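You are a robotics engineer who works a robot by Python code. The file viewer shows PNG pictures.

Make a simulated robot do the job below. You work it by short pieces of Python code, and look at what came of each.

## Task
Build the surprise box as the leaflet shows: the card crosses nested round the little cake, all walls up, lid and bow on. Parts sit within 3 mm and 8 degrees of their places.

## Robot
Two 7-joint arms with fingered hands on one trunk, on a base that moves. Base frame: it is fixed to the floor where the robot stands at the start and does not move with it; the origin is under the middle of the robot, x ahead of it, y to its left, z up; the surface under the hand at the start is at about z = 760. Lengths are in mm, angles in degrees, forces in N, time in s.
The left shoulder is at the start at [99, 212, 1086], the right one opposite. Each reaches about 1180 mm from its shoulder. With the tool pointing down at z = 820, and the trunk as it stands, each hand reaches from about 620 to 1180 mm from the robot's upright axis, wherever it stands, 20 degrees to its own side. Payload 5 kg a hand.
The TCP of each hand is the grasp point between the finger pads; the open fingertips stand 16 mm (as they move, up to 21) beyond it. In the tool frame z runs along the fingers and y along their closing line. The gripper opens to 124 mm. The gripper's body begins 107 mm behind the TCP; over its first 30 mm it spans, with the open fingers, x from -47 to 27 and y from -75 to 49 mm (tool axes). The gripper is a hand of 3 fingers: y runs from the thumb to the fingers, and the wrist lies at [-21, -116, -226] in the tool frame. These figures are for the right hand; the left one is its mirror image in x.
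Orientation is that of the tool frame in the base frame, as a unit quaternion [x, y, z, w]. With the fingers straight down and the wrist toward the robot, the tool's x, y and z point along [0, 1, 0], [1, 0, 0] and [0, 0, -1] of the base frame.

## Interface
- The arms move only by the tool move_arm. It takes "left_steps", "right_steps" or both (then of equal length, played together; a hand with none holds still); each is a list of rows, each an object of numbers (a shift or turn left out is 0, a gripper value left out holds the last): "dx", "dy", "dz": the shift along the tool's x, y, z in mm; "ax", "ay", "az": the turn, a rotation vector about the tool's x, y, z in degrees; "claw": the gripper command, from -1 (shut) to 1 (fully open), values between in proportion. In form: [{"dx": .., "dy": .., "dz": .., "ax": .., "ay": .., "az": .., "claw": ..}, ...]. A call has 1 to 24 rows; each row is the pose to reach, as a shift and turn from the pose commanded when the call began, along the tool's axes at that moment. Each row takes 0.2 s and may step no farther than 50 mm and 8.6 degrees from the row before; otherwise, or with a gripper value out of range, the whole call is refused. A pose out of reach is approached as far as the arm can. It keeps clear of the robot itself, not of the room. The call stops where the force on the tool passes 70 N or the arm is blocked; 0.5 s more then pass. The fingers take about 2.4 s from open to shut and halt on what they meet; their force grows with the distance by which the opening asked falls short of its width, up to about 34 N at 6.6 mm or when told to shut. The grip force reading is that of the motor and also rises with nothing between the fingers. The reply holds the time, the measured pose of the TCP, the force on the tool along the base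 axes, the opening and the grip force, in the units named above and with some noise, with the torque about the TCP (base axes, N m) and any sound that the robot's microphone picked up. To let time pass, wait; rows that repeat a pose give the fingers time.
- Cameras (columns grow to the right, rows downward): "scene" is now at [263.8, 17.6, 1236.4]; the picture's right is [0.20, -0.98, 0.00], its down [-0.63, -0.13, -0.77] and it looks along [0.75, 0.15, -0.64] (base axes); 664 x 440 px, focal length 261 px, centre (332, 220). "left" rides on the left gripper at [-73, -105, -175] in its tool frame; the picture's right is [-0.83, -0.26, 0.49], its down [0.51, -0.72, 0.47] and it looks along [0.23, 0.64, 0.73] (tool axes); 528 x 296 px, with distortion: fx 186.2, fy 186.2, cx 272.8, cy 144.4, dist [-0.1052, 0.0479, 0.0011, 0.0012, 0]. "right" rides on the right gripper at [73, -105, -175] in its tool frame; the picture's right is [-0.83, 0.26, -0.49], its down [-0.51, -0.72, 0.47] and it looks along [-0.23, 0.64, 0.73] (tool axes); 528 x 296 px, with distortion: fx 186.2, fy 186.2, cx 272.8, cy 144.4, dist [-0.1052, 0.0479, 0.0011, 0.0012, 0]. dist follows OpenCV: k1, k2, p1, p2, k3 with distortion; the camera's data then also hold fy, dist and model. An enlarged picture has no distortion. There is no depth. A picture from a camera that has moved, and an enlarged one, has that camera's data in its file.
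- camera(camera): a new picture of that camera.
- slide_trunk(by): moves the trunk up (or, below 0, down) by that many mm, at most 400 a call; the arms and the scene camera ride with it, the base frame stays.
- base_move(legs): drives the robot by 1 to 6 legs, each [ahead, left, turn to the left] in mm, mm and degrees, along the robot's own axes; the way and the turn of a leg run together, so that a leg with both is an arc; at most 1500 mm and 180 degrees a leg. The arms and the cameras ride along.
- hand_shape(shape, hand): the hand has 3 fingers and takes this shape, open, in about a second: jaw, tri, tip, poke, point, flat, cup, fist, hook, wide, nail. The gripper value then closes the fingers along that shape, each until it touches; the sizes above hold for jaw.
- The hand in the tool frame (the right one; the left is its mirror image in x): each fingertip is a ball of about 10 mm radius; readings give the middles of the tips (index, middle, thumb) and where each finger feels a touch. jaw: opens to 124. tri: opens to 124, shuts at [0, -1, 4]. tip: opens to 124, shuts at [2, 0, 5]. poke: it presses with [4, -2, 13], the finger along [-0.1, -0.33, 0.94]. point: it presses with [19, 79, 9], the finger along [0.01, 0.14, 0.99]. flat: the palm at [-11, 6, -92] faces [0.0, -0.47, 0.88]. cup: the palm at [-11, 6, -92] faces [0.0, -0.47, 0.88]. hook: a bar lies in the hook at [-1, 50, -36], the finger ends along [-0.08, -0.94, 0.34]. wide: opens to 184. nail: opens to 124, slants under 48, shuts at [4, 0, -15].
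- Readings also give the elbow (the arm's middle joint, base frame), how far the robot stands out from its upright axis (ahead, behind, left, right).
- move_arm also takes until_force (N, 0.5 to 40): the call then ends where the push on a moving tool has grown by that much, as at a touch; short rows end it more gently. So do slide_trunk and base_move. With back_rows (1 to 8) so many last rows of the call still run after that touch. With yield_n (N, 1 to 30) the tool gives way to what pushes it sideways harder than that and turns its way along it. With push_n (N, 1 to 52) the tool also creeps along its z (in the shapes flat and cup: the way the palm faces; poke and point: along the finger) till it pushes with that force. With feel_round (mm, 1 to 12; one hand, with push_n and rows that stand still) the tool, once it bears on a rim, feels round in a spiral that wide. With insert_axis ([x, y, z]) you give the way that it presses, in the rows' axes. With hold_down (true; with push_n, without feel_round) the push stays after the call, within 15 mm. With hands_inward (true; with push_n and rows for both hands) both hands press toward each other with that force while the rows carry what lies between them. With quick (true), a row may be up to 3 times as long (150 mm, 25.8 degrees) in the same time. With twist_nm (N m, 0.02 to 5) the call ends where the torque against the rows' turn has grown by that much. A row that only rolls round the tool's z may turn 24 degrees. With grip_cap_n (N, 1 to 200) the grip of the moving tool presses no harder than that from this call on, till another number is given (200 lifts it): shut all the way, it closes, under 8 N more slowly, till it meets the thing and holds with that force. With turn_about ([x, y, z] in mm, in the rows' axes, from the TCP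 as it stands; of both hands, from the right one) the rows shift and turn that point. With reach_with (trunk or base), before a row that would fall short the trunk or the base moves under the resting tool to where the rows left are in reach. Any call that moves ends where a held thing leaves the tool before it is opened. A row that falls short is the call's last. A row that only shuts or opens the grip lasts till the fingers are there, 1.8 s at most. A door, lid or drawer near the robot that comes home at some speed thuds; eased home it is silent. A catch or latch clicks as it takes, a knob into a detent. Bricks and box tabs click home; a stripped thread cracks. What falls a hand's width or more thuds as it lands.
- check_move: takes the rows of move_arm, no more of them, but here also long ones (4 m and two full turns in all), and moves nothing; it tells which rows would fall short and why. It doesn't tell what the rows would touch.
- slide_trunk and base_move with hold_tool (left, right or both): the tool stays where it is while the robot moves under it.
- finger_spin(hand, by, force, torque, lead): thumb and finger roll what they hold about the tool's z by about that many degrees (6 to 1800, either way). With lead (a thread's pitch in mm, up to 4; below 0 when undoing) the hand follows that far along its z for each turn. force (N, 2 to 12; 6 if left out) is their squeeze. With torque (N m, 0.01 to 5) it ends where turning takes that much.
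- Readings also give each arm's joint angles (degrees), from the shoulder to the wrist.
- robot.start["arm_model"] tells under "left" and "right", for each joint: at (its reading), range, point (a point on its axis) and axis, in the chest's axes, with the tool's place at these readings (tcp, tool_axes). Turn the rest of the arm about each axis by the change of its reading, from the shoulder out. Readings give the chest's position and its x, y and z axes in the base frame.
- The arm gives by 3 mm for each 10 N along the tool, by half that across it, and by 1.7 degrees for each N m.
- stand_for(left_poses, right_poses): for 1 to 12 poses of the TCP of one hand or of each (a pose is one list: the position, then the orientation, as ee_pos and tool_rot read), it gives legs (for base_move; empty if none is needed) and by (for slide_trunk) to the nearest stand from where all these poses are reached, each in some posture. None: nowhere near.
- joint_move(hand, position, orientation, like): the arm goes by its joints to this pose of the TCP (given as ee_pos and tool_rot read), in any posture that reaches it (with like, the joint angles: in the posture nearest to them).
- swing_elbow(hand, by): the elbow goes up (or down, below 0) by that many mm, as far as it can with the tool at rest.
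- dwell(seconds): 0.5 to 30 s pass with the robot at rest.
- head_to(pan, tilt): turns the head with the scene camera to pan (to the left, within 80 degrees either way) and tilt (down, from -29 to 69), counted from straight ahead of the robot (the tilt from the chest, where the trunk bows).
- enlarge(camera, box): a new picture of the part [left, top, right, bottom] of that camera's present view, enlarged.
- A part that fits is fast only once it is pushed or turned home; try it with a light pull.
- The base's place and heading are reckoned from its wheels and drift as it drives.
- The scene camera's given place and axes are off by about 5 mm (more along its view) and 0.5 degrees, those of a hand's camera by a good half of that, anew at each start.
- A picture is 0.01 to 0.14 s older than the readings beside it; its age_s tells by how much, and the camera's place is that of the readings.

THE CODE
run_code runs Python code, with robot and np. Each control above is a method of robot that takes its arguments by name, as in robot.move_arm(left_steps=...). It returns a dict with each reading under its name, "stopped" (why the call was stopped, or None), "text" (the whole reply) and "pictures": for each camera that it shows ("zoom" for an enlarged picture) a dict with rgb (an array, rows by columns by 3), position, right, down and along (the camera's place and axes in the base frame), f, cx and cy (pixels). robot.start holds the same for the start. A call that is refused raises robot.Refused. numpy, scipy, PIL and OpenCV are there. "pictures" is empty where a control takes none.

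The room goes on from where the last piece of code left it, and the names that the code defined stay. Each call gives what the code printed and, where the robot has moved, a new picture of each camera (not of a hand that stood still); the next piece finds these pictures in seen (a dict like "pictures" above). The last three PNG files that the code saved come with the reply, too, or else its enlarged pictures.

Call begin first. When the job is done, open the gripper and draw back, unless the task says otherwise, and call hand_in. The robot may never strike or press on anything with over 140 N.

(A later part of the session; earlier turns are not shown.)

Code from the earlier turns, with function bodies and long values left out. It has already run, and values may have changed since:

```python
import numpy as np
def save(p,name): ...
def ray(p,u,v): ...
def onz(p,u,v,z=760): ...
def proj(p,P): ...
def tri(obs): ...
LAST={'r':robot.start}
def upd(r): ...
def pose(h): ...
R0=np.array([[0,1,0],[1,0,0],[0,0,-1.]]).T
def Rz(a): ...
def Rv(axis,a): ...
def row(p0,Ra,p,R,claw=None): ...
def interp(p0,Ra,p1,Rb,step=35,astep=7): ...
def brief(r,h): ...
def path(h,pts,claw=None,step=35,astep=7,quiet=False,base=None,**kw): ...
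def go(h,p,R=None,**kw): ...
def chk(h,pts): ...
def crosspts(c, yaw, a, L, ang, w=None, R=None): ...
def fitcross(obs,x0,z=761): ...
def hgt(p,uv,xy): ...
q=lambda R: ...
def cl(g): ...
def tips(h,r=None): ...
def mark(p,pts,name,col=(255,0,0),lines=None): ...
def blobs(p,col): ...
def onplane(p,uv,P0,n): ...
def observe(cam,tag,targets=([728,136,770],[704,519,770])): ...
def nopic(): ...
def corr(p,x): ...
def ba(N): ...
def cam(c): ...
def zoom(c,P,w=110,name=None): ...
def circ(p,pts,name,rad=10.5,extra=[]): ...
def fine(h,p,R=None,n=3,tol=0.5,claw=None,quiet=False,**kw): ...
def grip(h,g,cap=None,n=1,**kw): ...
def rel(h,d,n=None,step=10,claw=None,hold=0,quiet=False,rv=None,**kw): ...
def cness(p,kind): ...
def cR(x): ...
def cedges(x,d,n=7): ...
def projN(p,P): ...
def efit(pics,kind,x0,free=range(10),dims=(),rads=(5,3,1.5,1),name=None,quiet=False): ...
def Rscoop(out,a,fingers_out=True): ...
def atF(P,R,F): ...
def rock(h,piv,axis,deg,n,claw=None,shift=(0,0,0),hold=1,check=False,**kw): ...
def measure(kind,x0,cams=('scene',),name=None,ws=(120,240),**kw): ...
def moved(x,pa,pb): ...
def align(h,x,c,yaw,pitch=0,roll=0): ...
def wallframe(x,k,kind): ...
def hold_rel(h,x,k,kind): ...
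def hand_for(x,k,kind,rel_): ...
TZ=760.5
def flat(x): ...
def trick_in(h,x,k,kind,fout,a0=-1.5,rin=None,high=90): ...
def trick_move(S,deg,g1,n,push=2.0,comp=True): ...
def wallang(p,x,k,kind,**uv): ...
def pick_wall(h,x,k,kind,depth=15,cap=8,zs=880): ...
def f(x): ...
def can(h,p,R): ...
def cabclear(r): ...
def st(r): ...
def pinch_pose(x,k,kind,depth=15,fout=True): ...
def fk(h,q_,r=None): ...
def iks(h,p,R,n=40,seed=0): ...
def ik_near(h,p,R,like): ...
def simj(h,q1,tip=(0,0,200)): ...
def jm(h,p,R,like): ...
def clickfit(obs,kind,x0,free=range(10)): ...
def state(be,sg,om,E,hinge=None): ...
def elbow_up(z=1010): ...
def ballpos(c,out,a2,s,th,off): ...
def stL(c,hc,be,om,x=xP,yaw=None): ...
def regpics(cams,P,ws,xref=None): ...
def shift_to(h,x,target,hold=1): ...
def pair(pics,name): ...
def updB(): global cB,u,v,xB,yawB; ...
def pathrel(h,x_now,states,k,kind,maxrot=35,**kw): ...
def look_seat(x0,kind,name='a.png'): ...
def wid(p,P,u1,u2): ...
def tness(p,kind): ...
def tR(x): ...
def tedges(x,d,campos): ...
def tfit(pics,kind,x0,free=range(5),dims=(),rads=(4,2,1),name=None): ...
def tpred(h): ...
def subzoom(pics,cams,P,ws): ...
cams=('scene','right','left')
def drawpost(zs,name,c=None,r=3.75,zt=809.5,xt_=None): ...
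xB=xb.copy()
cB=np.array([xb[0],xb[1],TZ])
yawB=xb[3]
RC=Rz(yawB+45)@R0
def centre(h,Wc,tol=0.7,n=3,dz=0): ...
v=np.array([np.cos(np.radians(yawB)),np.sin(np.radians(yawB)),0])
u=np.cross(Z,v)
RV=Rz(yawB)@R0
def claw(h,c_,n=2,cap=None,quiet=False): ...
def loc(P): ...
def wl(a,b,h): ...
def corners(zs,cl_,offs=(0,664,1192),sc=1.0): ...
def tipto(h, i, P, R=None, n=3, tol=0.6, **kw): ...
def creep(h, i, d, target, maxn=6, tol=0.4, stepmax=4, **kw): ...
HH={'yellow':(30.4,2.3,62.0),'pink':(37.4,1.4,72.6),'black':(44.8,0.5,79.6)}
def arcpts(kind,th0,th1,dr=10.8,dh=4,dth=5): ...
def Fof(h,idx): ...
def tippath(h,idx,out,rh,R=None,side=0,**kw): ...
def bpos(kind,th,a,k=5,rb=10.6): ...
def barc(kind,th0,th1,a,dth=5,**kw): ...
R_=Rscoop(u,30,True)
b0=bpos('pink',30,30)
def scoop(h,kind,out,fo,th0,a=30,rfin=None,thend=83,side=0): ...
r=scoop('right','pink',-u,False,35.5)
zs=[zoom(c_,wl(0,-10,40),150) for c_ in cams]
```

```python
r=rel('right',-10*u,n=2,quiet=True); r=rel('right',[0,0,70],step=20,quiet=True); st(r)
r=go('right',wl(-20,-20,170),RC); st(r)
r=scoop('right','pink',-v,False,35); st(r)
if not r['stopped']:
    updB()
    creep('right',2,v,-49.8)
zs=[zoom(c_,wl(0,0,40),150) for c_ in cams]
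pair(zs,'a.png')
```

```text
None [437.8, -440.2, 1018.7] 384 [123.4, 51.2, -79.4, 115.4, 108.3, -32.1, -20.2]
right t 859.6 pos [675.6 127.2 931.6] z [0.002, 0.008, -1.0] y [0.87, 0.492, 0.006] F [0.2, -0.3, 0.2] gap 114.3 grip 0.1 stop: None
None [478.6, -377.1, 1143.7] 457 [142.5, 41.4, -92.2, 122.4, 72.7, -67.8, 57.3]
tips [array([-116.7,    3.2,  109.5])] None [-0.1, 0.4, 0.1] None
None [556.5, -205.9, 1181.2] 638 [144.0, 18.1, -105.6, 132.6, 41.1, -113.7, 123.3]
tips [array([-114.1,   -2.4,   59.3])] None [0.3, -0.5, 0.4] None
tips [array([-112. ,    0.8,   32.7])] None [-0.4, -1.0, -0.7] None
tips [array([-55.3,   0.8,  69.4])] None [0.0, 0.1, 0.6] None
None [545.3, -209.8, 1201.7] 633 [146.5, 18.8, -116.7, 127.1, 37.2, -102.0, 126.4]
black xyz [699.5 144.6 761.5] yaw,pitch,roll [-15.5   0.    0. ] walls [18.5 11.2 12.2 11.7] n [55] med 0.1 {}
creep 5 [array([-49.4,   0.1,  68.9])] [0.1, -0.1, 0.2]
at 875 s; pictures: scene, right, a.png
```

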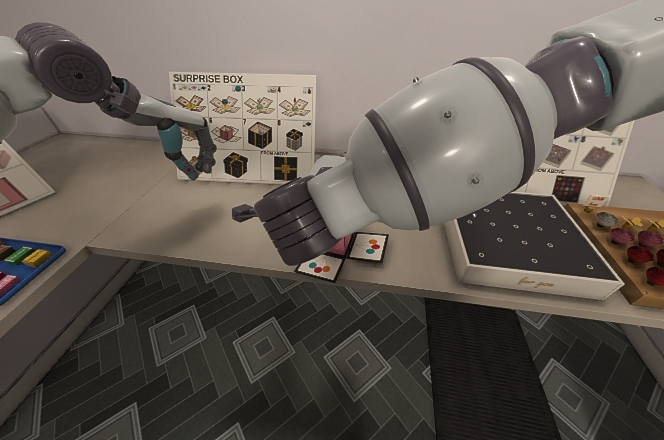

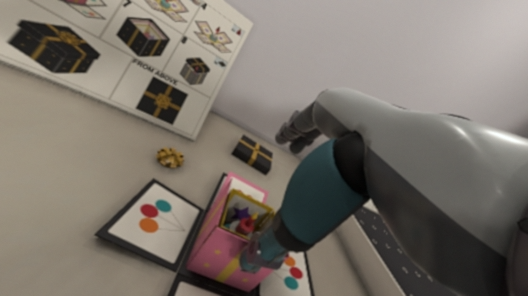

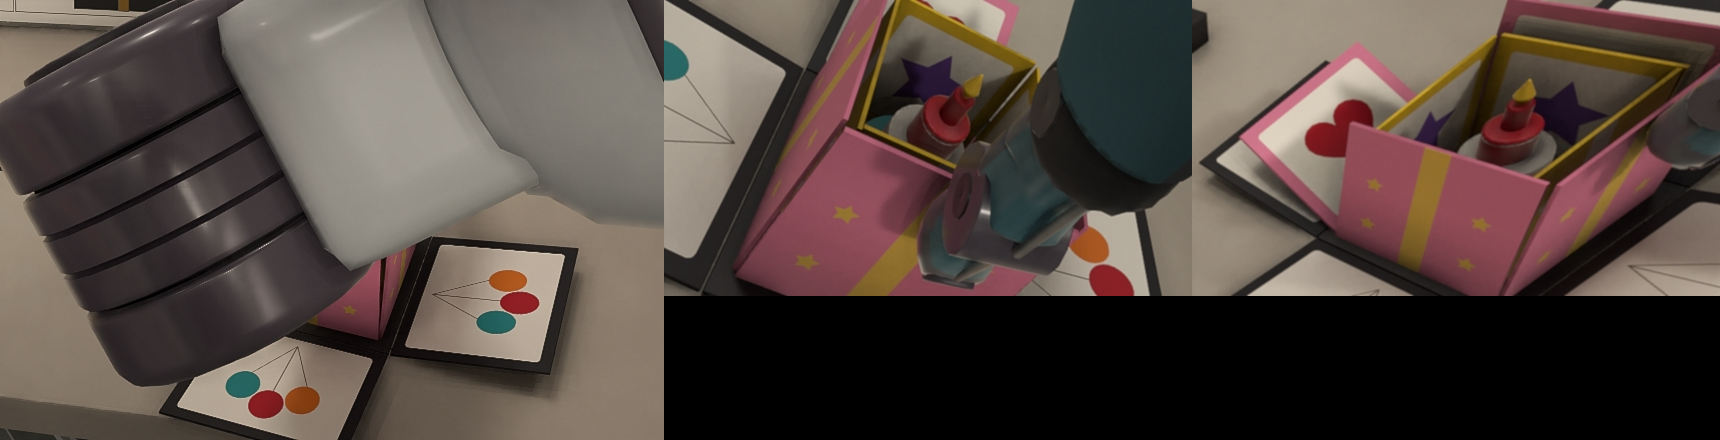

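```python
r=rel('right',-10*v,n=2,quiet=True); r=rel('right',[0,0,55],step=20,quiet=True); st(r)
r=go('right',wl(20,0,165),RV); st(r)
updB()
r=scoop('right','pink',v,True,31.5); st(r)
if not r['stopped']:
    updB()
    creep('right',[0,1],-v,-48.7)
r=rel('right',10*v,n=2,quiet=True); r=rel('right',[0,0,50],step=20,quiet=True); st(r)
r=go('right',wl(40,-30,170),Rz(yawB+70)@R0); st(r)
updB()
pics=regpics(cams,cB+[0,0,25],(200,200,200))
zs=subzoom(pics,cams,cB+[0,0,50],(130,130,130))
pair(zs,'a.png')
```

```text
None [533.2, -226.1, 1231.2] 616 [149.6, 20.3, -112.6, 127.9, 41.4, -102.4, 123.0]
right t 880.2 pos [718.5 140.  926.5] z [0.005, -0.004, -1.0] y [0.963, -0.269, 0.006] F [0.5, 0.5, 0.3] gap 114.3 grip 0.0 stop: None
None [517.5, -281.2, 1215.6] 561 [147.4, 27.6, -102.1, 114.8, 68.8, -88.1, 103.2]
black xyz [699.5 144.7 761.5] yaw,pitch,roll [-15.3   0.    0. ] walls [12.6  7.1 12.1 11.3] n [116] med 0.1 {}
tips [array([119.3,  13.6, 111.3]), array([118.2, -11.5, 110.6])] None [0.9, 0.1, -0.5] None
None [537.7, -270.5, 1170.0] 578 [141.1, 26.5, -97.5, 91.4, 95.7, -87.1, 79.5]
tips [array([116. ,  11.6,  53.8]), array([115.2, -13.5,  53.3])] None [0.2, 0.7, 0.5] None
tips [array([117.5,  12.3,  31.3]), array([116.6, -12.8,  30.8])] None [-0.5, 0.3, 0.0] None
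tips [array([56.5, 11.8, 67.7]), array([ 55.5, -13.3,  67. ])] None [0.2, -1.2, 0.4] None
None [534.8, -284.7, 1150.1] 564 [139.0, 28.2, -98.0, 101.9, 92.6, -85.1, 88.5]
black xyz [699.4 144.7 761.5] yaw,pitch,roll [-15.3   0.    0. ] walls [12.4  7.  12.  11.2] n [125] med 0.12 {}
creep 5 [array([49.4, 11.8, 68.3]), array([ 48.4, -13.3,  67.6])] [0.1, 0.3, -0.3]
None [527.8, -282.7, 1175.6] 563 [141.5, 28.1, -96.1, 100.4, 95.7, -87.9, 87.0]
right t 897.8 pos [729.  103.9 927.4] z [0.001, -0.003, -1.0] y [0.574, 0.819, -0.001] F [0.4, 0.8, 1.0] gap 114.3 grip 0.1 stop: None
None [470.6, -392.5, 1114.4] 440 [133.2, 43.3, -87.8, 109.7, 88.3, -58.5, 13.5]
black xyz [699.4 144.7 761.5] yaw,pitch,roll [-15.3   0.    0. ] walls [12.4  7.  12.  11.2] n [131] med 0.1 {}
  reg scene [-0.1 -0.2]
  reg right [-0.4 -0.3]
  reg left [-1.  -2.2]
at 900 s; pictures: scene, right, a.png
```

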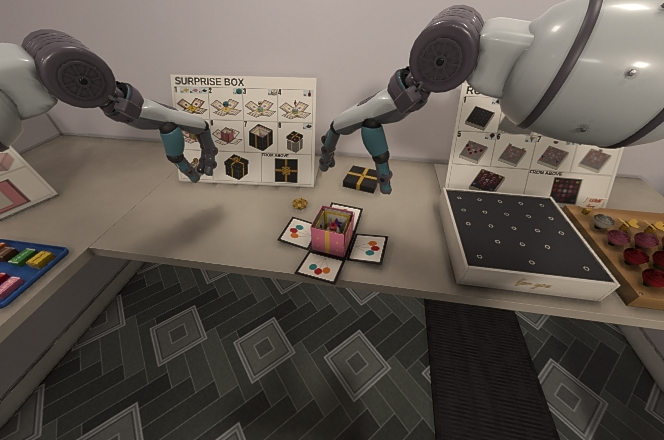

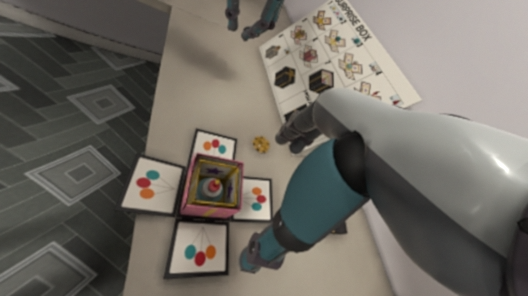

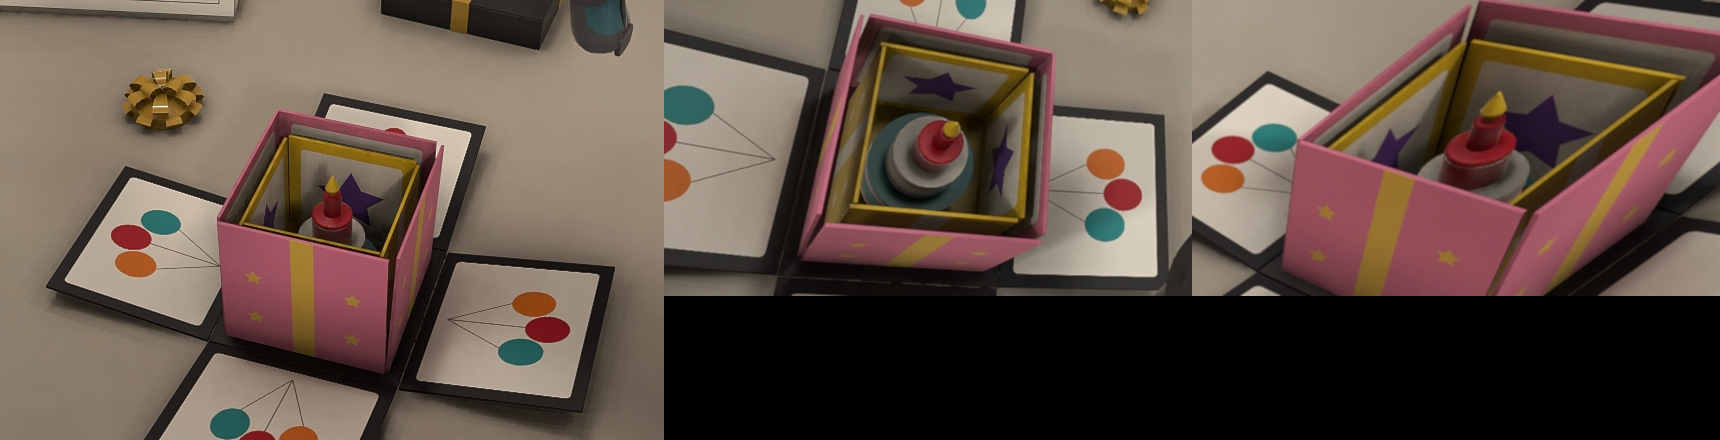

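```python
print('near'); K=corners(zs,[[(220,224),(863,15),(1534,212)],[(388,260),(821,216),None]])
print('right'); K=corners(zs,[[(394,259),(826,226),None],[(443,146),(1040,238),(1479,1)]])
print('left'); K=corners(zs,[[(218,216),(870,15),(1526,210)],[(277,113),(1050,49),(1299,143)]])
print('far'); K=corners(zs,[[(280,111),(1053,53),(1301,139)],[(437,142),(1046,232),(1470,6)]])
print('candle'); K=corners(zs,[[(333,175),(960,123),(1501,91)]])
```

```text
near
[-38.9  36.7  71.8] [0.7, 0.6, 0.2]
[-37.9 -36.6  71.6] [0.4, 0.4]
right
[-35.7 -38.9  70.6] [0.8, 0.8]
[ 36.8 -39.   72.5] [1.0, 0.9, 0.3]
left
[-36.8  37.7  73. ] [0.4, 0.4, 0.4]
[36.1 38.5 72.5] [0.7, 0.6, 0.2]
far
[37.1 37.  73. ] [0.3, 0.3, 0.3]
[ 38.3 -36.3  72.6] [0.6, 0.9, 1.0]
candle
[ 0.9 -0.3 74.9] [0.0, 0.9, 0.9]
at 900 s; pictures: none, as the robot has not moved
```

```python
R_=Rscoop(u,30,True)
r=tippath('right',[0,1],u,[(141,110)],R_); st(r)
r=tippath('right',[0,1],u,[(140,25)],R_,step=20)
r=tippath('right',[0,1],u,[(139,9)],R_,step=2,until_force=1.2)
zs=[zoom(c_,wl(0,115,15),100) for c_ in cams]
pair(zs,'a.png')
```

```text
tips [array([-11.4, 144. , 113.4]), array([ 13.7, 142.9, 112.8])] None [0.1, 0.4, 1.3] None
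None [566.5, -177.3, 1157.0] 661 [137.9, 14.6, -93.0, 86.4, 100.9, -83.4, -3.0]
tips [array([-12.5, 140.5,  25.1]), array([ 12.6, 139.7,  24.5])] None [0.0, 0.2, 0.6] None
tips [array([-12.4, 139.3,  10. ]), array([ 12.1, 139.4,  10.6])] stopped in row 8 (right hand): the force on the tool changed by as much as was asked; the commanded pose now lies on the row's line, as far along as the tool got [0.5, -0.7, -0.8] [None, [-9.5, 75.0, 15.5], None]
at 910 s; pictures: scene, right, a.png
```

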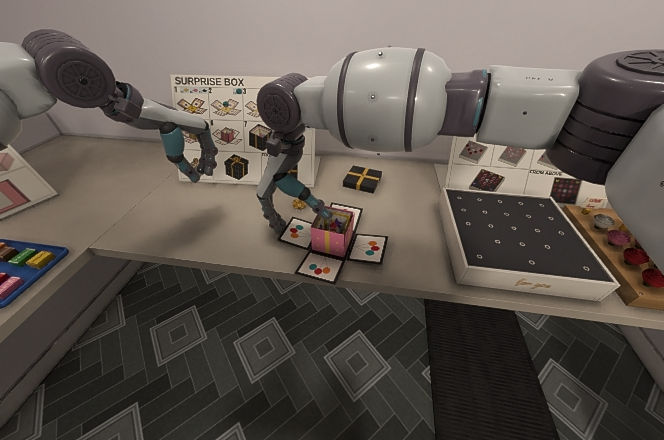

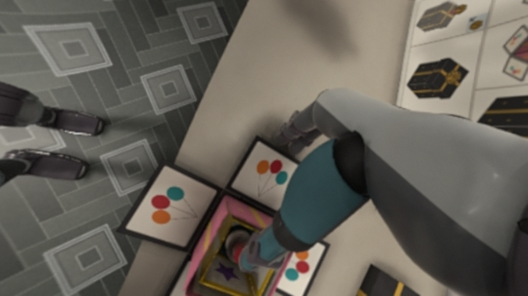

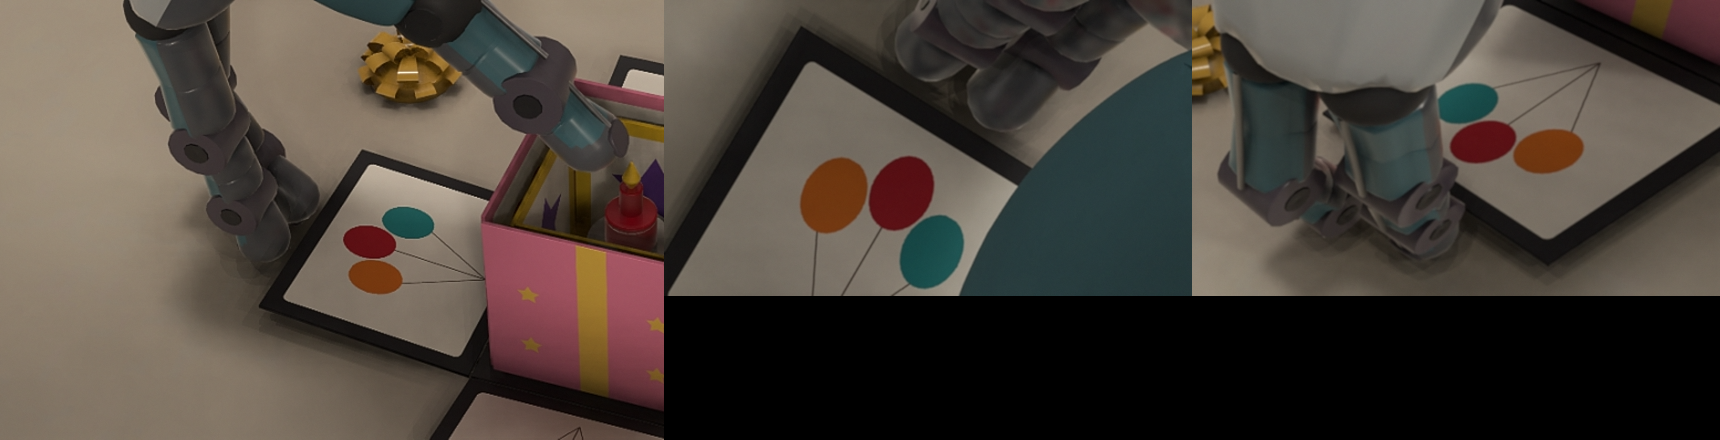

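```python
R_=Rscoop(u,37,True)
r=tippath('right',[0,1],u,[(139,16)],R_,step=3,astep=3)
r=tippath('right',[0,1],u,[(137,9)],R_,step=1.5,until_force=1.2)
print(loc(tips('right')))
h0=loc(tips('right'))[:2,2].mean()
r=tippath('right',[0,1],u,[(133,h0+0.7),(130.5,h0+2),(128,h0+5),(125.5,h0+9),(123,h0+14),(120.5,h0+19),(118,h0+24)],R_,step=2.5,until_force=3)
zs=[zoom(c_,wl(0,100,25),120) for c_ in cams]
pair(zs,'a.png')
updB()
```

```text
tips [array([-12. , 138.4,  16.7]), array([ 12.6, 137.6,  18.1])] None [0.6, 0.5, 0.0] None
tips [array([-12. , 137.3,  10.9]), array([ 13. , 135.1,   9.8])] stopped in row 6 (right hand): the force on the tool changed by as much as was asked; the commanded pose now lies on the row's line, as far along as the tool got [0.1, -0.2, 2.9] [None, [-10.1, 73.8, 15.8], None]
[[-12.  137.3  10.9]
 [ 13.  135.1   9.8]
 [ -3.4  23.5  97.7]]
tips [array([-12.2, 118.4,  31.4]), array([ 12.9, 118.8,  31.5])] None [0.4, 0.0, -0.5] None
black xyz [700.4 149.6 761.5] yaw,pitch,roll [-15.8   0.    0. ] walls [12.2 -0.5 11.5  9.2] n [57] med 0.16 {}
at 921 s; pictures: scene, right, a.png
```

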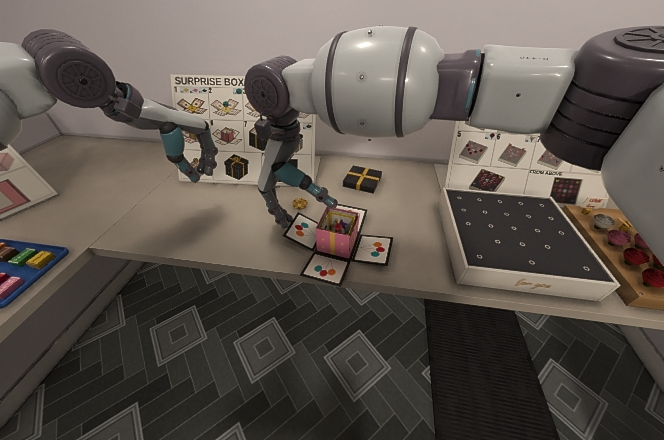

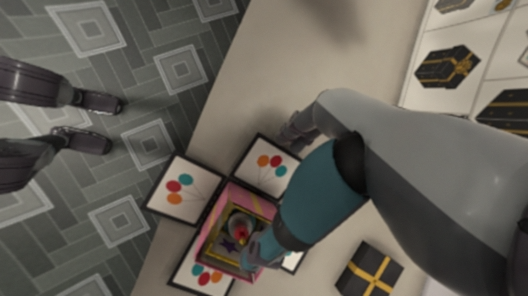

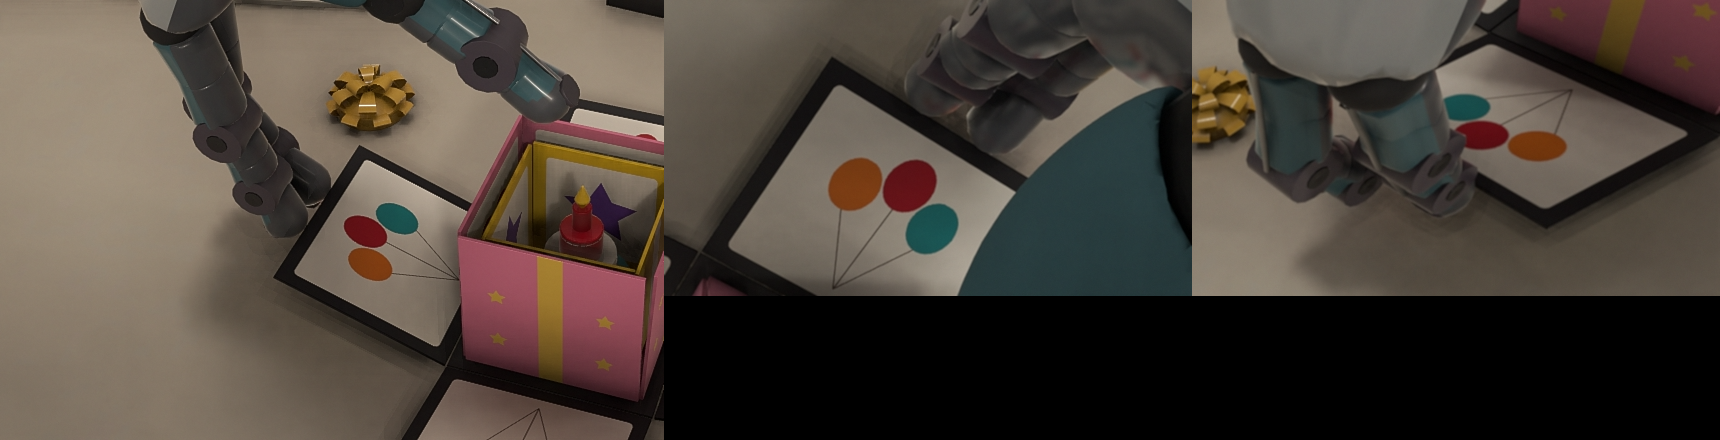

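```python
x0=np.array([699.4-11*0.264,144.7-11*0.965,761.5,-15.3,0,0,12.4,22,12,11.2])
xb=measure('black',x0,cams=('scene',),name='a.png',ws=(220,220),rads=(6,4,2,1),free=[0,1,3,6,7,8,9])
```

```text
black xyz [697.  133.2 761.5] yaw,pitch,roll [-15.4   0.    0. ] walls [11.4 20.9 10.5 10.9] n [121] med 0.13 {}
at 923 s; pictures: a.png
```

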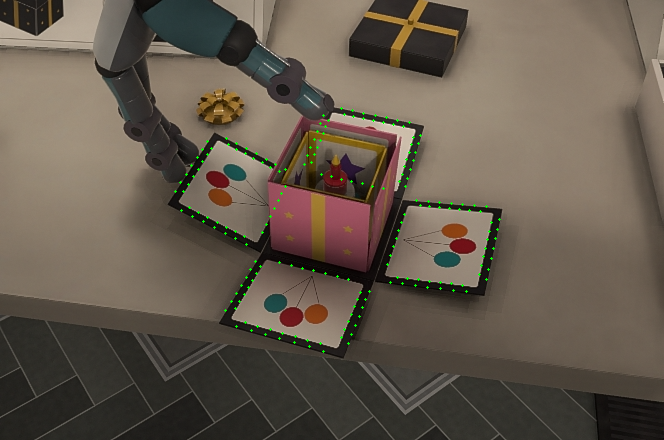

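```python
def setB(x):
    global xB,cB,yawB,u,v
    xB=np.array(x,float); yawB=xB[3]; u=Rz(yawB)@np.array([0,1,0.]); v=Rz(yawB)@np.array([1,0,0.]); cB=np.array([xB[0],xB[1],TZ])
setB(xb)
print(loc(tips('right')), bpos('black',21,37))
b0=bpos('black',20,37)
r=tippath('right',[0,1],u,[(134,30),(133,b0[1])],R_,step=5)
r=tippath('right',[0,1],u,barc('black',20,82,37),R_,step=8,until_force=2)
x0=xB.copy(); x0[7]=82
xb=measure('black',x0,cams=('scene',),name='b.png',ws=(200,200),rads=(5,3,2,1),free=[0,1,3,6,8,9]); 
zs=[zoom(c_,wl(0,20,45),150) for c_ in cams]
pair(zs,'a.png')
```

```text
[[-13.1 130.1  31.4]
 [ 12.  130.6  31.5]
 [ -3.3  16.2 120.2]] (np.float64(124.5694632399183), np.float64(18.653671988157722))
tips [array([-13. , 133.5,  18.7]), array([ 12.1, 133. ,  19.7])] None [-0.1, -0.1, 0.1] None
tips [array([-12. ,  65.3,  70.8]), array([12.9, 64.8, 70.1])] None [0.3, 0.0, -0.8] None
black xyz [696.  131.3 761.5] yaw,pitch,roll [-15.3   0.    0. ] walls [11.6 82.  10.6 11.3] n [125] med 0.17 {}
at 933 s; pictures: scene, right, b.png, a.png
```

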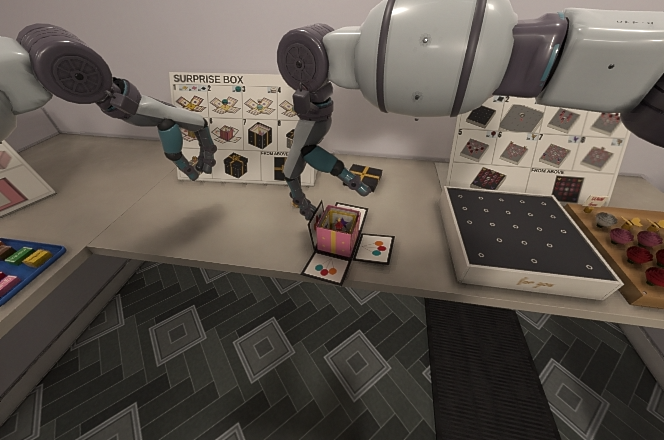

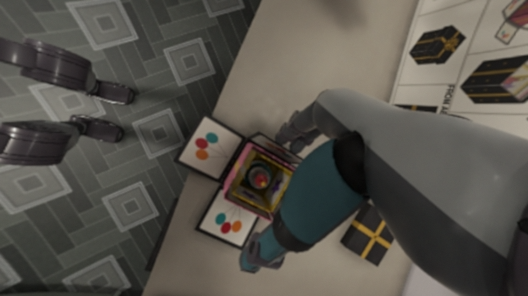

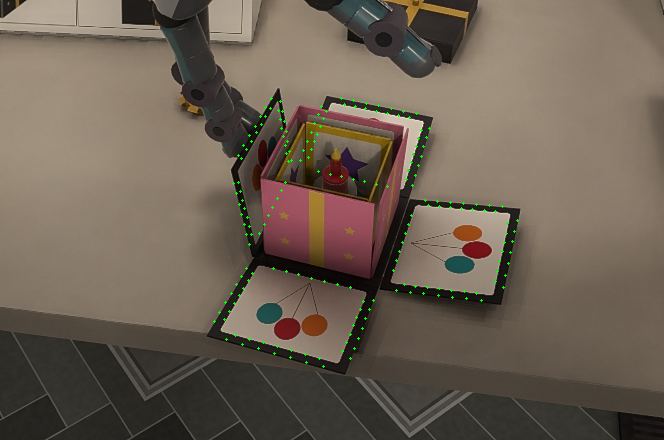

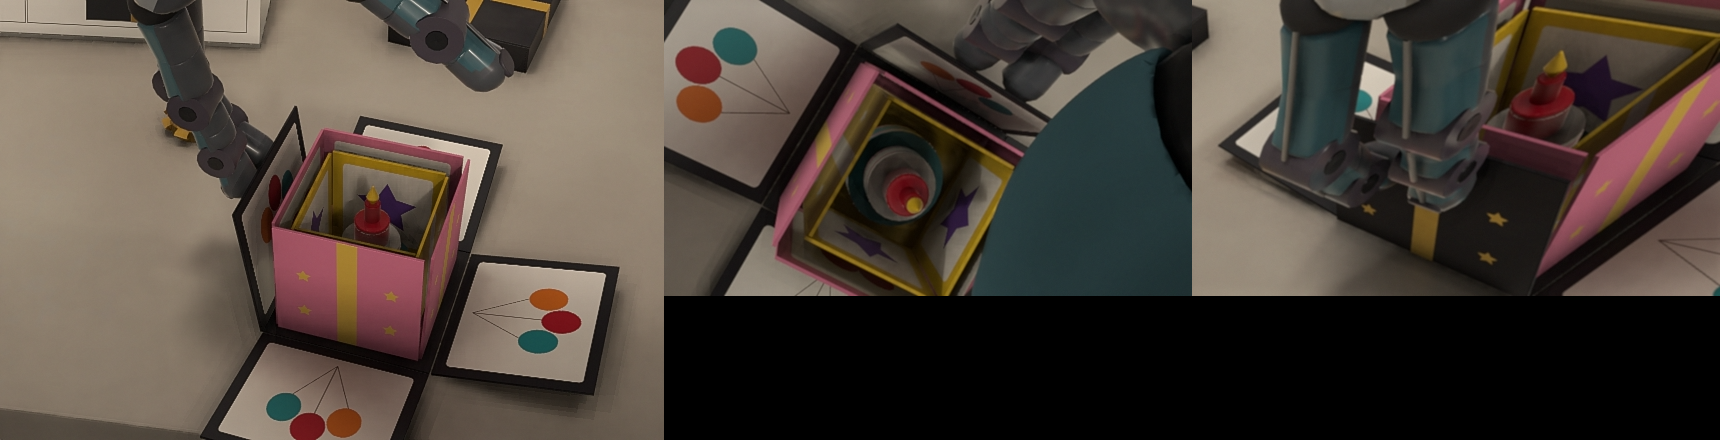

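```python
setB(xb)
creep('right',[0,1],-u,-55.2)
xB[7]=90
r=rel('right',10*u,n=2,quiet=True); r=rel('right',[0,0,60],step=20,quiet=True)
R_=Rscoop(-u,36,False)
r=tippath('right',[2],-u,[(141,115)],R_); st(r)
def updK(free,name=None,rads=(5,3,2,1),x0=None,cams_=('scene',)):
    x=measure('black',xB if x0 is None else x0,cams=cams_,name=name,ws=(200,200),rads=rads,free=free); setB(x); return x
updK([0,1,3,6,7,8,9],'b.png')
r=tippath('right',[2],-u,[(141,50)],R_,step=20,until_force=4); st(r)
```

```text
creep 2 [array([-13.5,  55. ,  72.7]), array([11.4, 54.6, 72. ])] [0.6, 0.1, -0.8]
tips [array([   3. , -141.1,  115.7])] None [-0.5, 0.4, 0.5] None
None [336.4, -495.9, 986.5] 306 [104.5, 62.5, -67.3, 117.2, 124.5, -32.7, -44.5]
black xyz [696.  131.1 761.5] yaw,pitch,roll [-15.3   0.    0. ] walls [11.6 90.  10.5 11.2] n [125] med 0.13 {}
tips [array([   1.4, -140.3,   48.3])] None [-0.4, -0.1, 0.6] None
None [330.0, -494.2, 956.1] 307 [96.9, 61.7, -66.7, 116.0, 126.1, -30.8, -52.9]
at 946 s; pictures: scene, right, b.png
```

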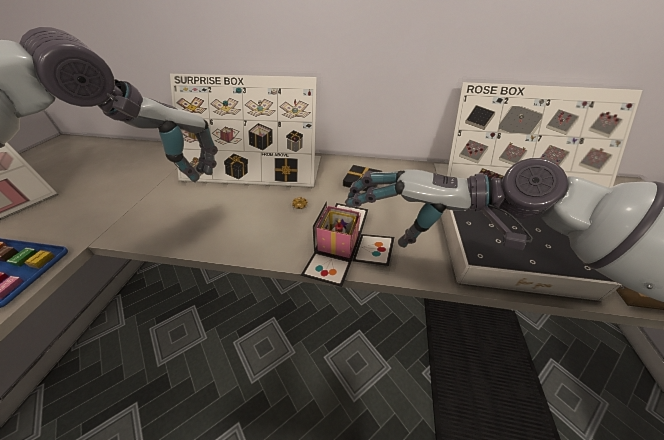

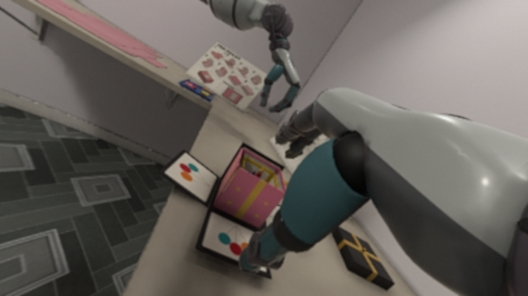

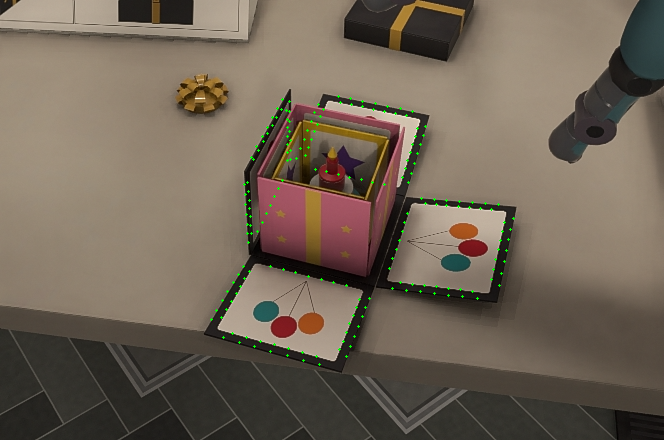

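```python
p,R=pose('right')
for nm,F in [('cam',[73,-105,-175]),('wrist',[-21,-116,-226]),('body',[0,-83,-107]),('thumb base',[0,-83,-40]),('b2',[0,-83,-159])]:
    print(nm,p+R@np.array(F,float))
print(LAST['r']['right_elbow'])
zl=zoom('left',np.array([650,-130,850.]),300,'a.png')
zs_=zoom('scene',np.array([650,-130,850.]),300,'b.png')
```

```text
cam [ 556.  -113.4  932.5]
wrist [ 636.8 -175.4  966.7]
body [641.3 -76.  890.6]
thumb base [651.4 -37.6 836.6]
b2 [ 633.5 -105.9  932.4]
[330.0, -494.2, 956.1]
at 948 s; pictures: a.png, b.png
```

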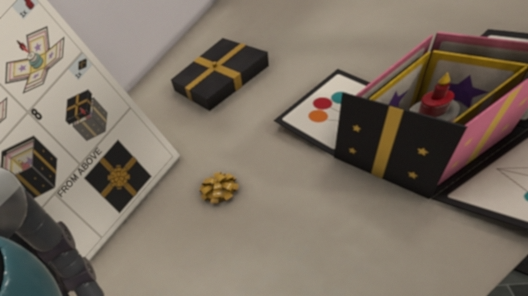

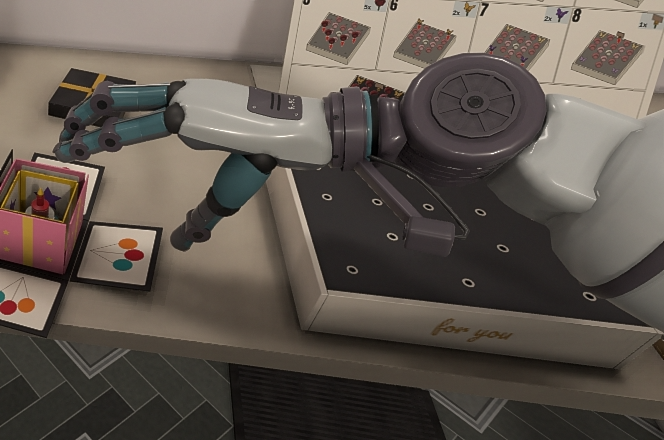

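```python
r=tippath('right',[2],-u,[(139,22)],R_,step=8,until_force=3)
r=tippath('right',[2],-u,[(137,8)],R_,step=1.5,until_force=1.2); st(r)
h0=loc(tips('right'))[2,2]; print(loc(tips('right')))
r=tippath('right',[2],-u,[(132,h0+0.7),(129.5,h0+2),(127,h0+5),(124.5,h0+9),(122,h0+13),(119.5,h0+17)],R_,step=2.5,until_force=3)
x0=xB.copy(); x0[:2]+=4*u[:2]; x0[9]=24
updK([0,1,3,6,8,9],'b.png',rads=(7,5,3,2,1),x0=x0)
print(loc(tips('right')))
```

```text
tips [array([  -2.8, -140.6,   23.2])] None [0.4, 0.1, -0.2] None
tips [array([   1.2, -137.4,   13.5])] stopped in row 11 (right hand): the force on the tool changed by as much as was asked; the commanded pose now lies on the row's line, as far along as the tool got [0.4, -0.8, 0.8] [None, None, [5.2, -83.1, 9.8]]
stopped in row 11 (right hand): the force on the tool changed by as much as was asked; the commanded pose now lies on the row's line, as far along as the tool got [330.2, -491.9, 937.9] 309 [95.1, 60.9, -68.4, 115.1, 125.4, -28.9, -55.3]
[[  -7.9  -19.5   96.5]
 [  17.1  -20.1   96. ]
 [   1.2 -137.4   13.5]]
tips [array([  -1.3, -119.3,   28.6])] None [0.3, -0.5, 0.4] [None, None, [0.0, -62.3, 4.8]]
black xyz [697.5 137.8 761.5] yaw,pitch,roll [-16.4   0.    0. ] walls [11.2 90.   9.7 25.6] n [114] med 0.15 {}
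[[ -10.4   -9.3  112.9]
 [  14.6   -9.3  112.4]
 [   1.4 -126.1   28.6]]
at 958 s; pictures: scene, right, b.png
```

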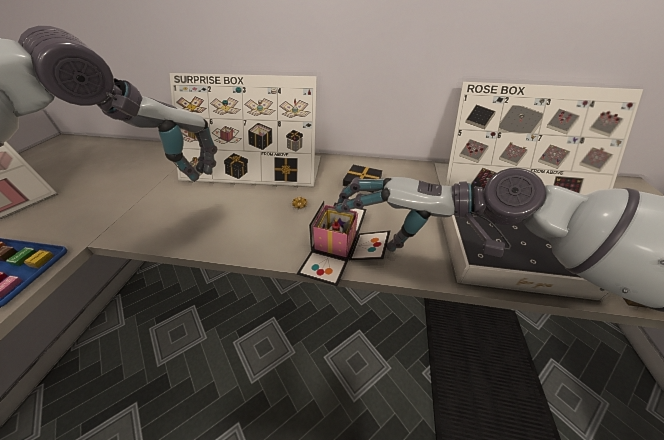

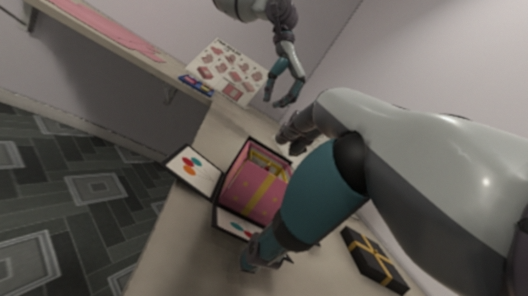

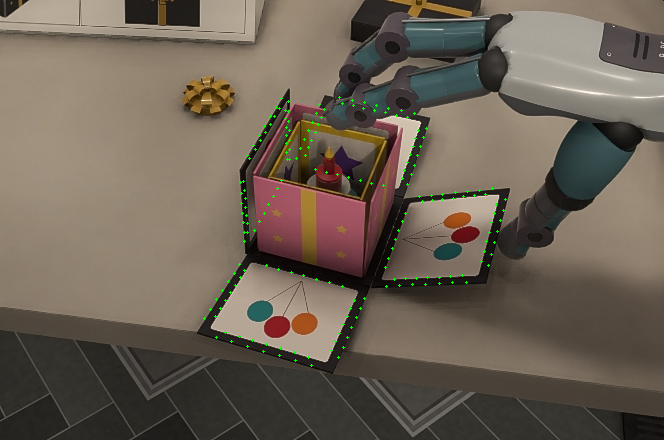

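```python
R_=Rscoop(-u,36,False)
b0=bpos('black',25,36)
r=tippath('right',[2],-u,[(129,27),(127,b0[1])],R_,step=5)
r=tippath('right',[2],-u,barc('black',25,82,36),R_,step=8,until_force=2)
x0=xB.copy(); x0[9]=82
updK([0,1,3,6,8],'b.png',x0=x0)
creep('right',[2],u,-54.9)
xB[9]=90
r=rel('right',-10*u,n=2,quiet=True); r=rel('right',[0,0,60],step=20,quiet=True); st(r)
r=go('right',wl(0,-30,175),RC); st(r)
updK([0,1,3,6,8],'b.png')
zs=[zoom(c_,wl(0,0,45),150) for c_ in cams]
pair(zs,'a.png')
```

```text
tips [array([   0.3, -125.5,   23.2])] None [0.0, 0.5, -0.2] None
tips [array([  0.7, -67.6,  73. ])] None [-0.9, -0.2, -0.4] None
black xyz [697.2 138.1 761.5] yaw,pitch,roll [-16.5   0.    0. ] walls [10.8 90.   9.6 82. ] n [86] med 0.11 {}
creep 1 [array([ -0.2, -55.1,  74.1])] [-1.1, 0.6, 0.2]
None [405.7, -456.3, 1008.0] 358 [113.9, 54.3, -75.7, 116.6, 111.6, -26.7, -28.3]
right t 971.2 pos [691.5 108.9 935. ] z [-0.006, -0.003, -1.0] y [0.87, 0.494, -0.007] F [-0.2, 0.0, 0.4] gap 114.7 grip 0.0 stop: None
None [468.2, -390.0, 1147.0] 441 [139.7, 42.9, -92.4, 120.5, 72.6, -66.8, 53.4]
black xyz [697.3 138.  761.5] yaw,pitch,roll [-16.5   0.    0. ] walls [10.7 90.   9.8 90. ] n [97] med 0.17 {}
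at 973 s; pictures: scene, right, b.png, a.png
```

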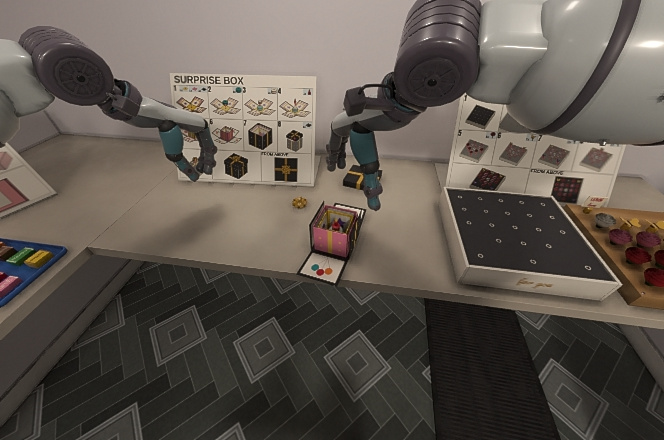

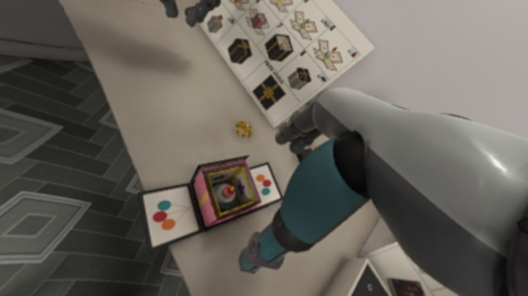

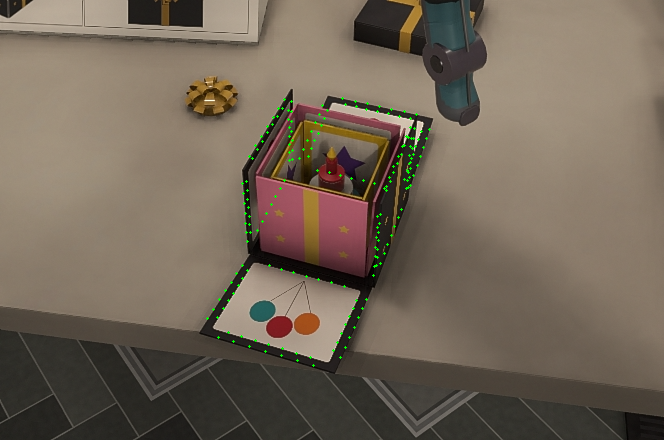

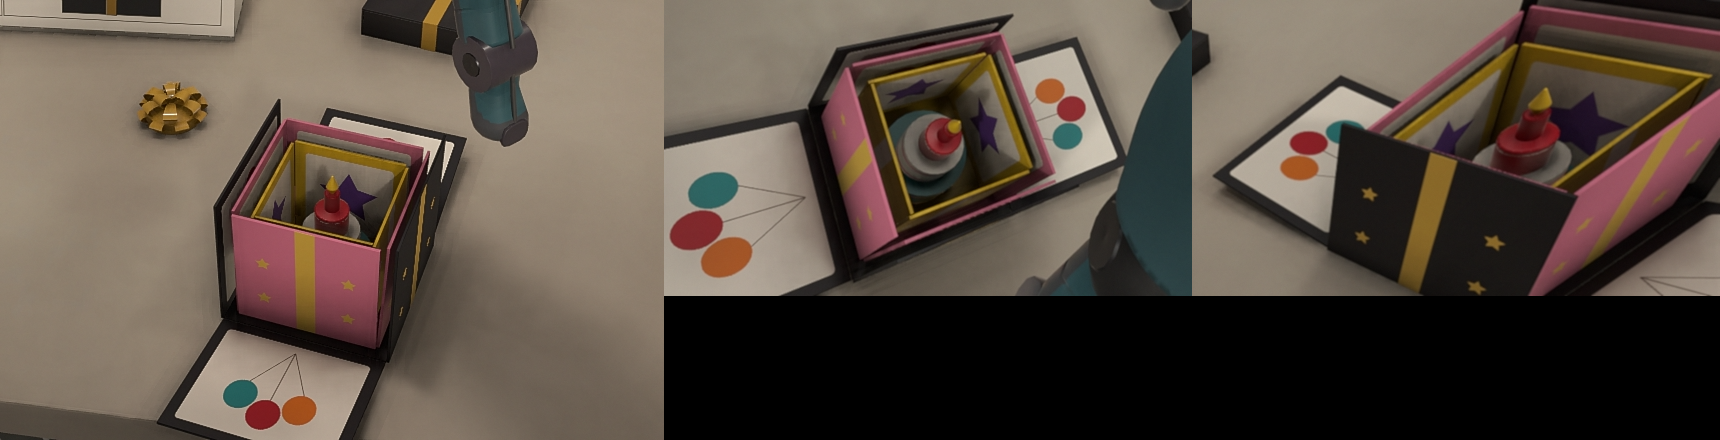

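```python
R_=Rscoop(v,37,True)
r=tippath('right',[0,1],v,[(141,115)],R_); st(r)
r=tippath('right',[0,1],v,[(140,24)],R_,step=15,until_force=3)
r=tippath('right',[0,1],v,[(138,7)],R_,step=1.5,until_force=1.2); st(r)
h0=loc(tips('right'))[:2,2].mean(); print(loc(tips('right')))
r=tippath('right',[0,1],v,[(132,h0+0.7),(129.5,h0+2),(127,h0+5),(124.5,h0+9),(122,h0+13),(119.5,h0+17)],R_,step=2.5,until_force=3)
x0=xB.copy(); x0[:2]-=6*v[:2]; x0[6]=24
updK([0,1,3,6,8],'b.png',rads=(7,5,3,2,1),x0=x0)
print(loc(tips('right')))
zs=[zoom(c_,wl(60,0,35),170) for c_ in cams]
pair(zs,'a.png')
```

```text
tips [array([142.4,  12.8, 114. ]), array([141.8, -12.2, 114.3])] None [0.7, 0.0, -0.3] None
None [538.1, -266.5, 1152.2] 582 [138.3, 25.5, -94.6, 82.3, 100.2, -91.8, 72.8]
tips [array([137.8,  11.8,  27.3]), array([137.3, -13.2,  27.6])] None [-0.1, 0.2, -0.2] None
tips [array([138.2,  13. ,  10.4]), array([136.7, -11.7,  10.7])] stopped in row 13 (right hand): the force on the tool changed by as much as was asked; the commanded pose now lies on the row's line, as far along as the tool got [0.0, 0.1, 1.0] [None, [-9.9, 74.8, 16.2], None]
stopped in row 13 (right hand): the force on the tool changed by as much as was asked; the commanded pose now lies on the row's line, as far along as the tool got [548.9, -269.9, 1101.9] 583 [132.7, 26.1, -97.8, 84.8, 95.2, -85.1, 74.3]
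[[138.2  13.   10.4]
 [136.7 -11.7  10.7]
 [ 23.6   3.3  97.9]]
tips [array([121.4,  13.7,  28.8]), array([121.3, -11.5,  27.7])] None [0.3, 0.0, -0.1] None
black xyz [690.8 140.  761.5] yaw,pitch,roll [-16.7   0.    0. ] walls [24.6 90.   9.6 90. ] n [85] med 0.13 {}
[[128.1  14.   28.8]
 [128.1 -11.2  27.7]
 [ 13.5   3.6 115.8]]
at 989 s; pictures: scene, right, b.png, a.png
```

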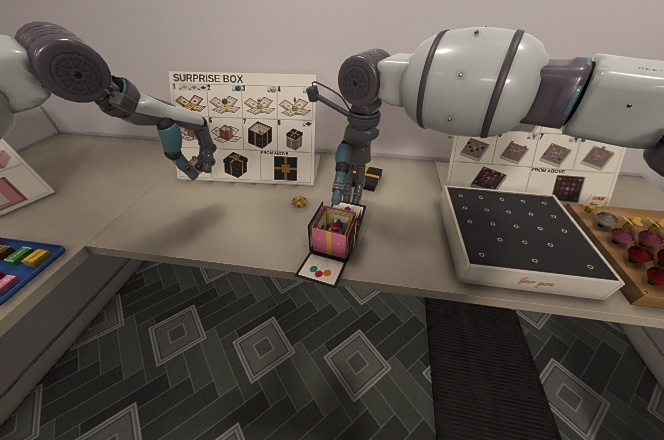

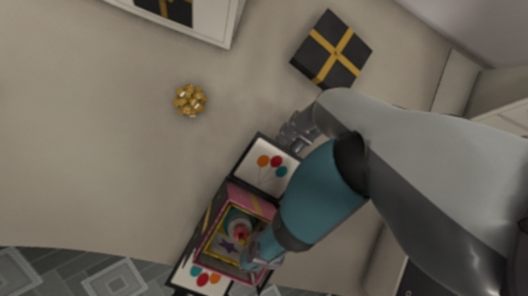

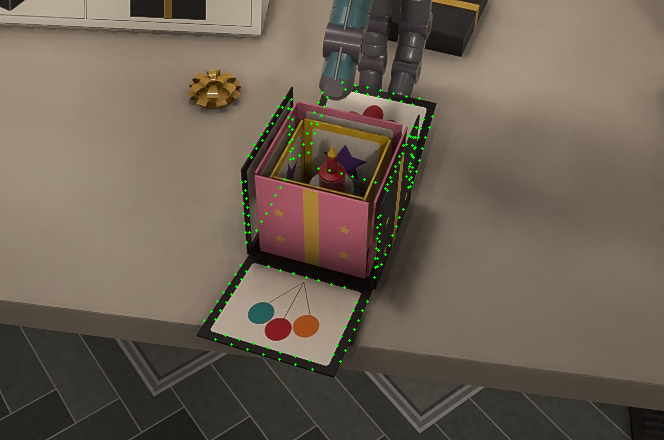

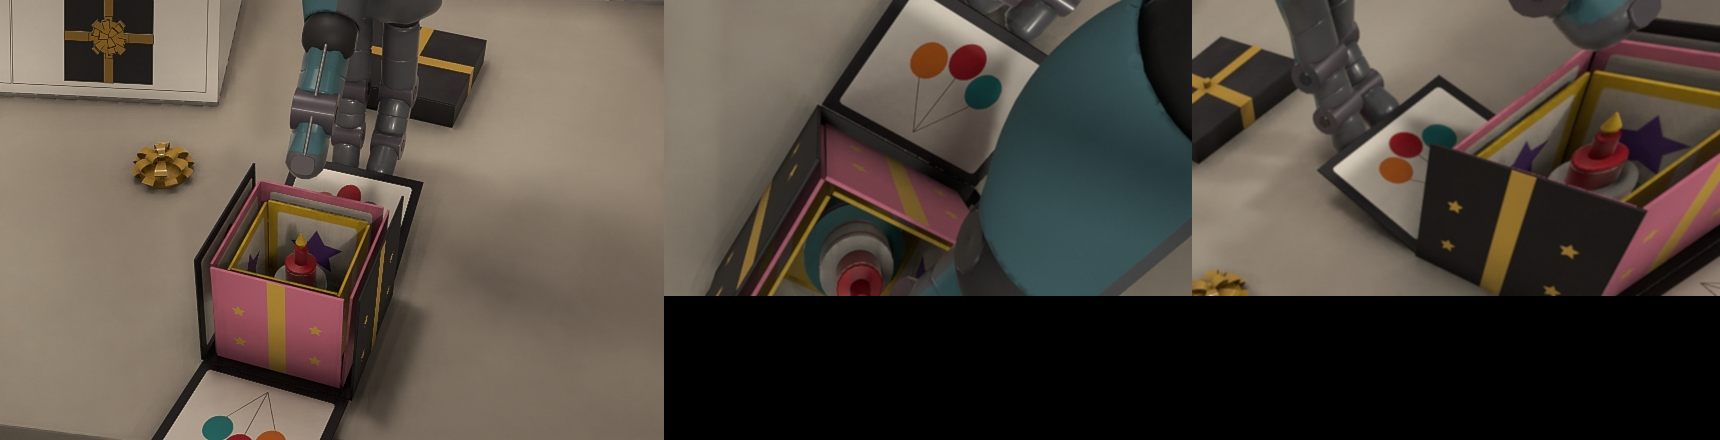

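```python
R_=Rscoop(v,37,True)
b0=bpos('black',24,37)
r=tippath('right',[0,1],v,[(131,26),(128,b0[1])],R_,step=5)
r=tippath('right',[0,1],v,barc('black',24,82,37),R_,step=8,until_force=2)
x0=xB.copy(); x0[6]=82
updK([0,1,3,8],'b.png',x0=x0)
creep('right',[0,1],-v,-55.3)
xB[6]=90
r=rel('right',10*v,n=2,quiet=True); r=rel('right',[0,0,55],step=20,quiet=True); st(r)
r=go('right',wl(30,-30,175),Rz(yawB+55)@R0); st(r)
updK([0,1,3,8],'b.png')
zs=[zoom(c_,wl(0,0,45),150) for c_ in cams]
pair(zs,'a.png')
```

```text
tips [array([127.9,  11.6,  23.1]), array([127.6, -13.6,  22. ])] None [0.6, -0.1, -0.5] None
tips [array([64.2, 14.2, 72.7]), array([ 63.9, -11. ,  71.6])] None [-0.4, -0.7, 0.5] None
black xyz [688.1 140.4 761.5] yaw,pitch,roll [-16.6   0.    0. ] walls [82.  90.   9.5 90. ] n [91] med 0.29 {}
creep 4 [array([55. , 13.6, 72.3]), array([ 54.7, -11.6,  71.2])] [0.2, 0.1, 0.2]
None [533.0, -286.7, 1162.5] 562 [141.4, 28.3, -93.4, 96.2, 102.4, -91.9, 84.4]
right t 1004.7 pos [710.  103.3 932.6] z [0.0, 0.0, -1.0] y [0.784, 0.621, 0.0] F [-0.7, 0.2, -1.1] gap 114.1 grip 0.0 stop: None
None [471.6, -395.7, 1133.0] 437 [138.9, 44.0, -90.7, 116.6, 78.1, -62.7, 39.2]
black xyz [686.9 140.5 761.5] yaw,pitch,roll [-17.1   0.    0. ] walls [90. 90.  9. 90.] n [98] med 0.36 {}
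at 1006 s; pictures: scene, right, b.png, a.png
```

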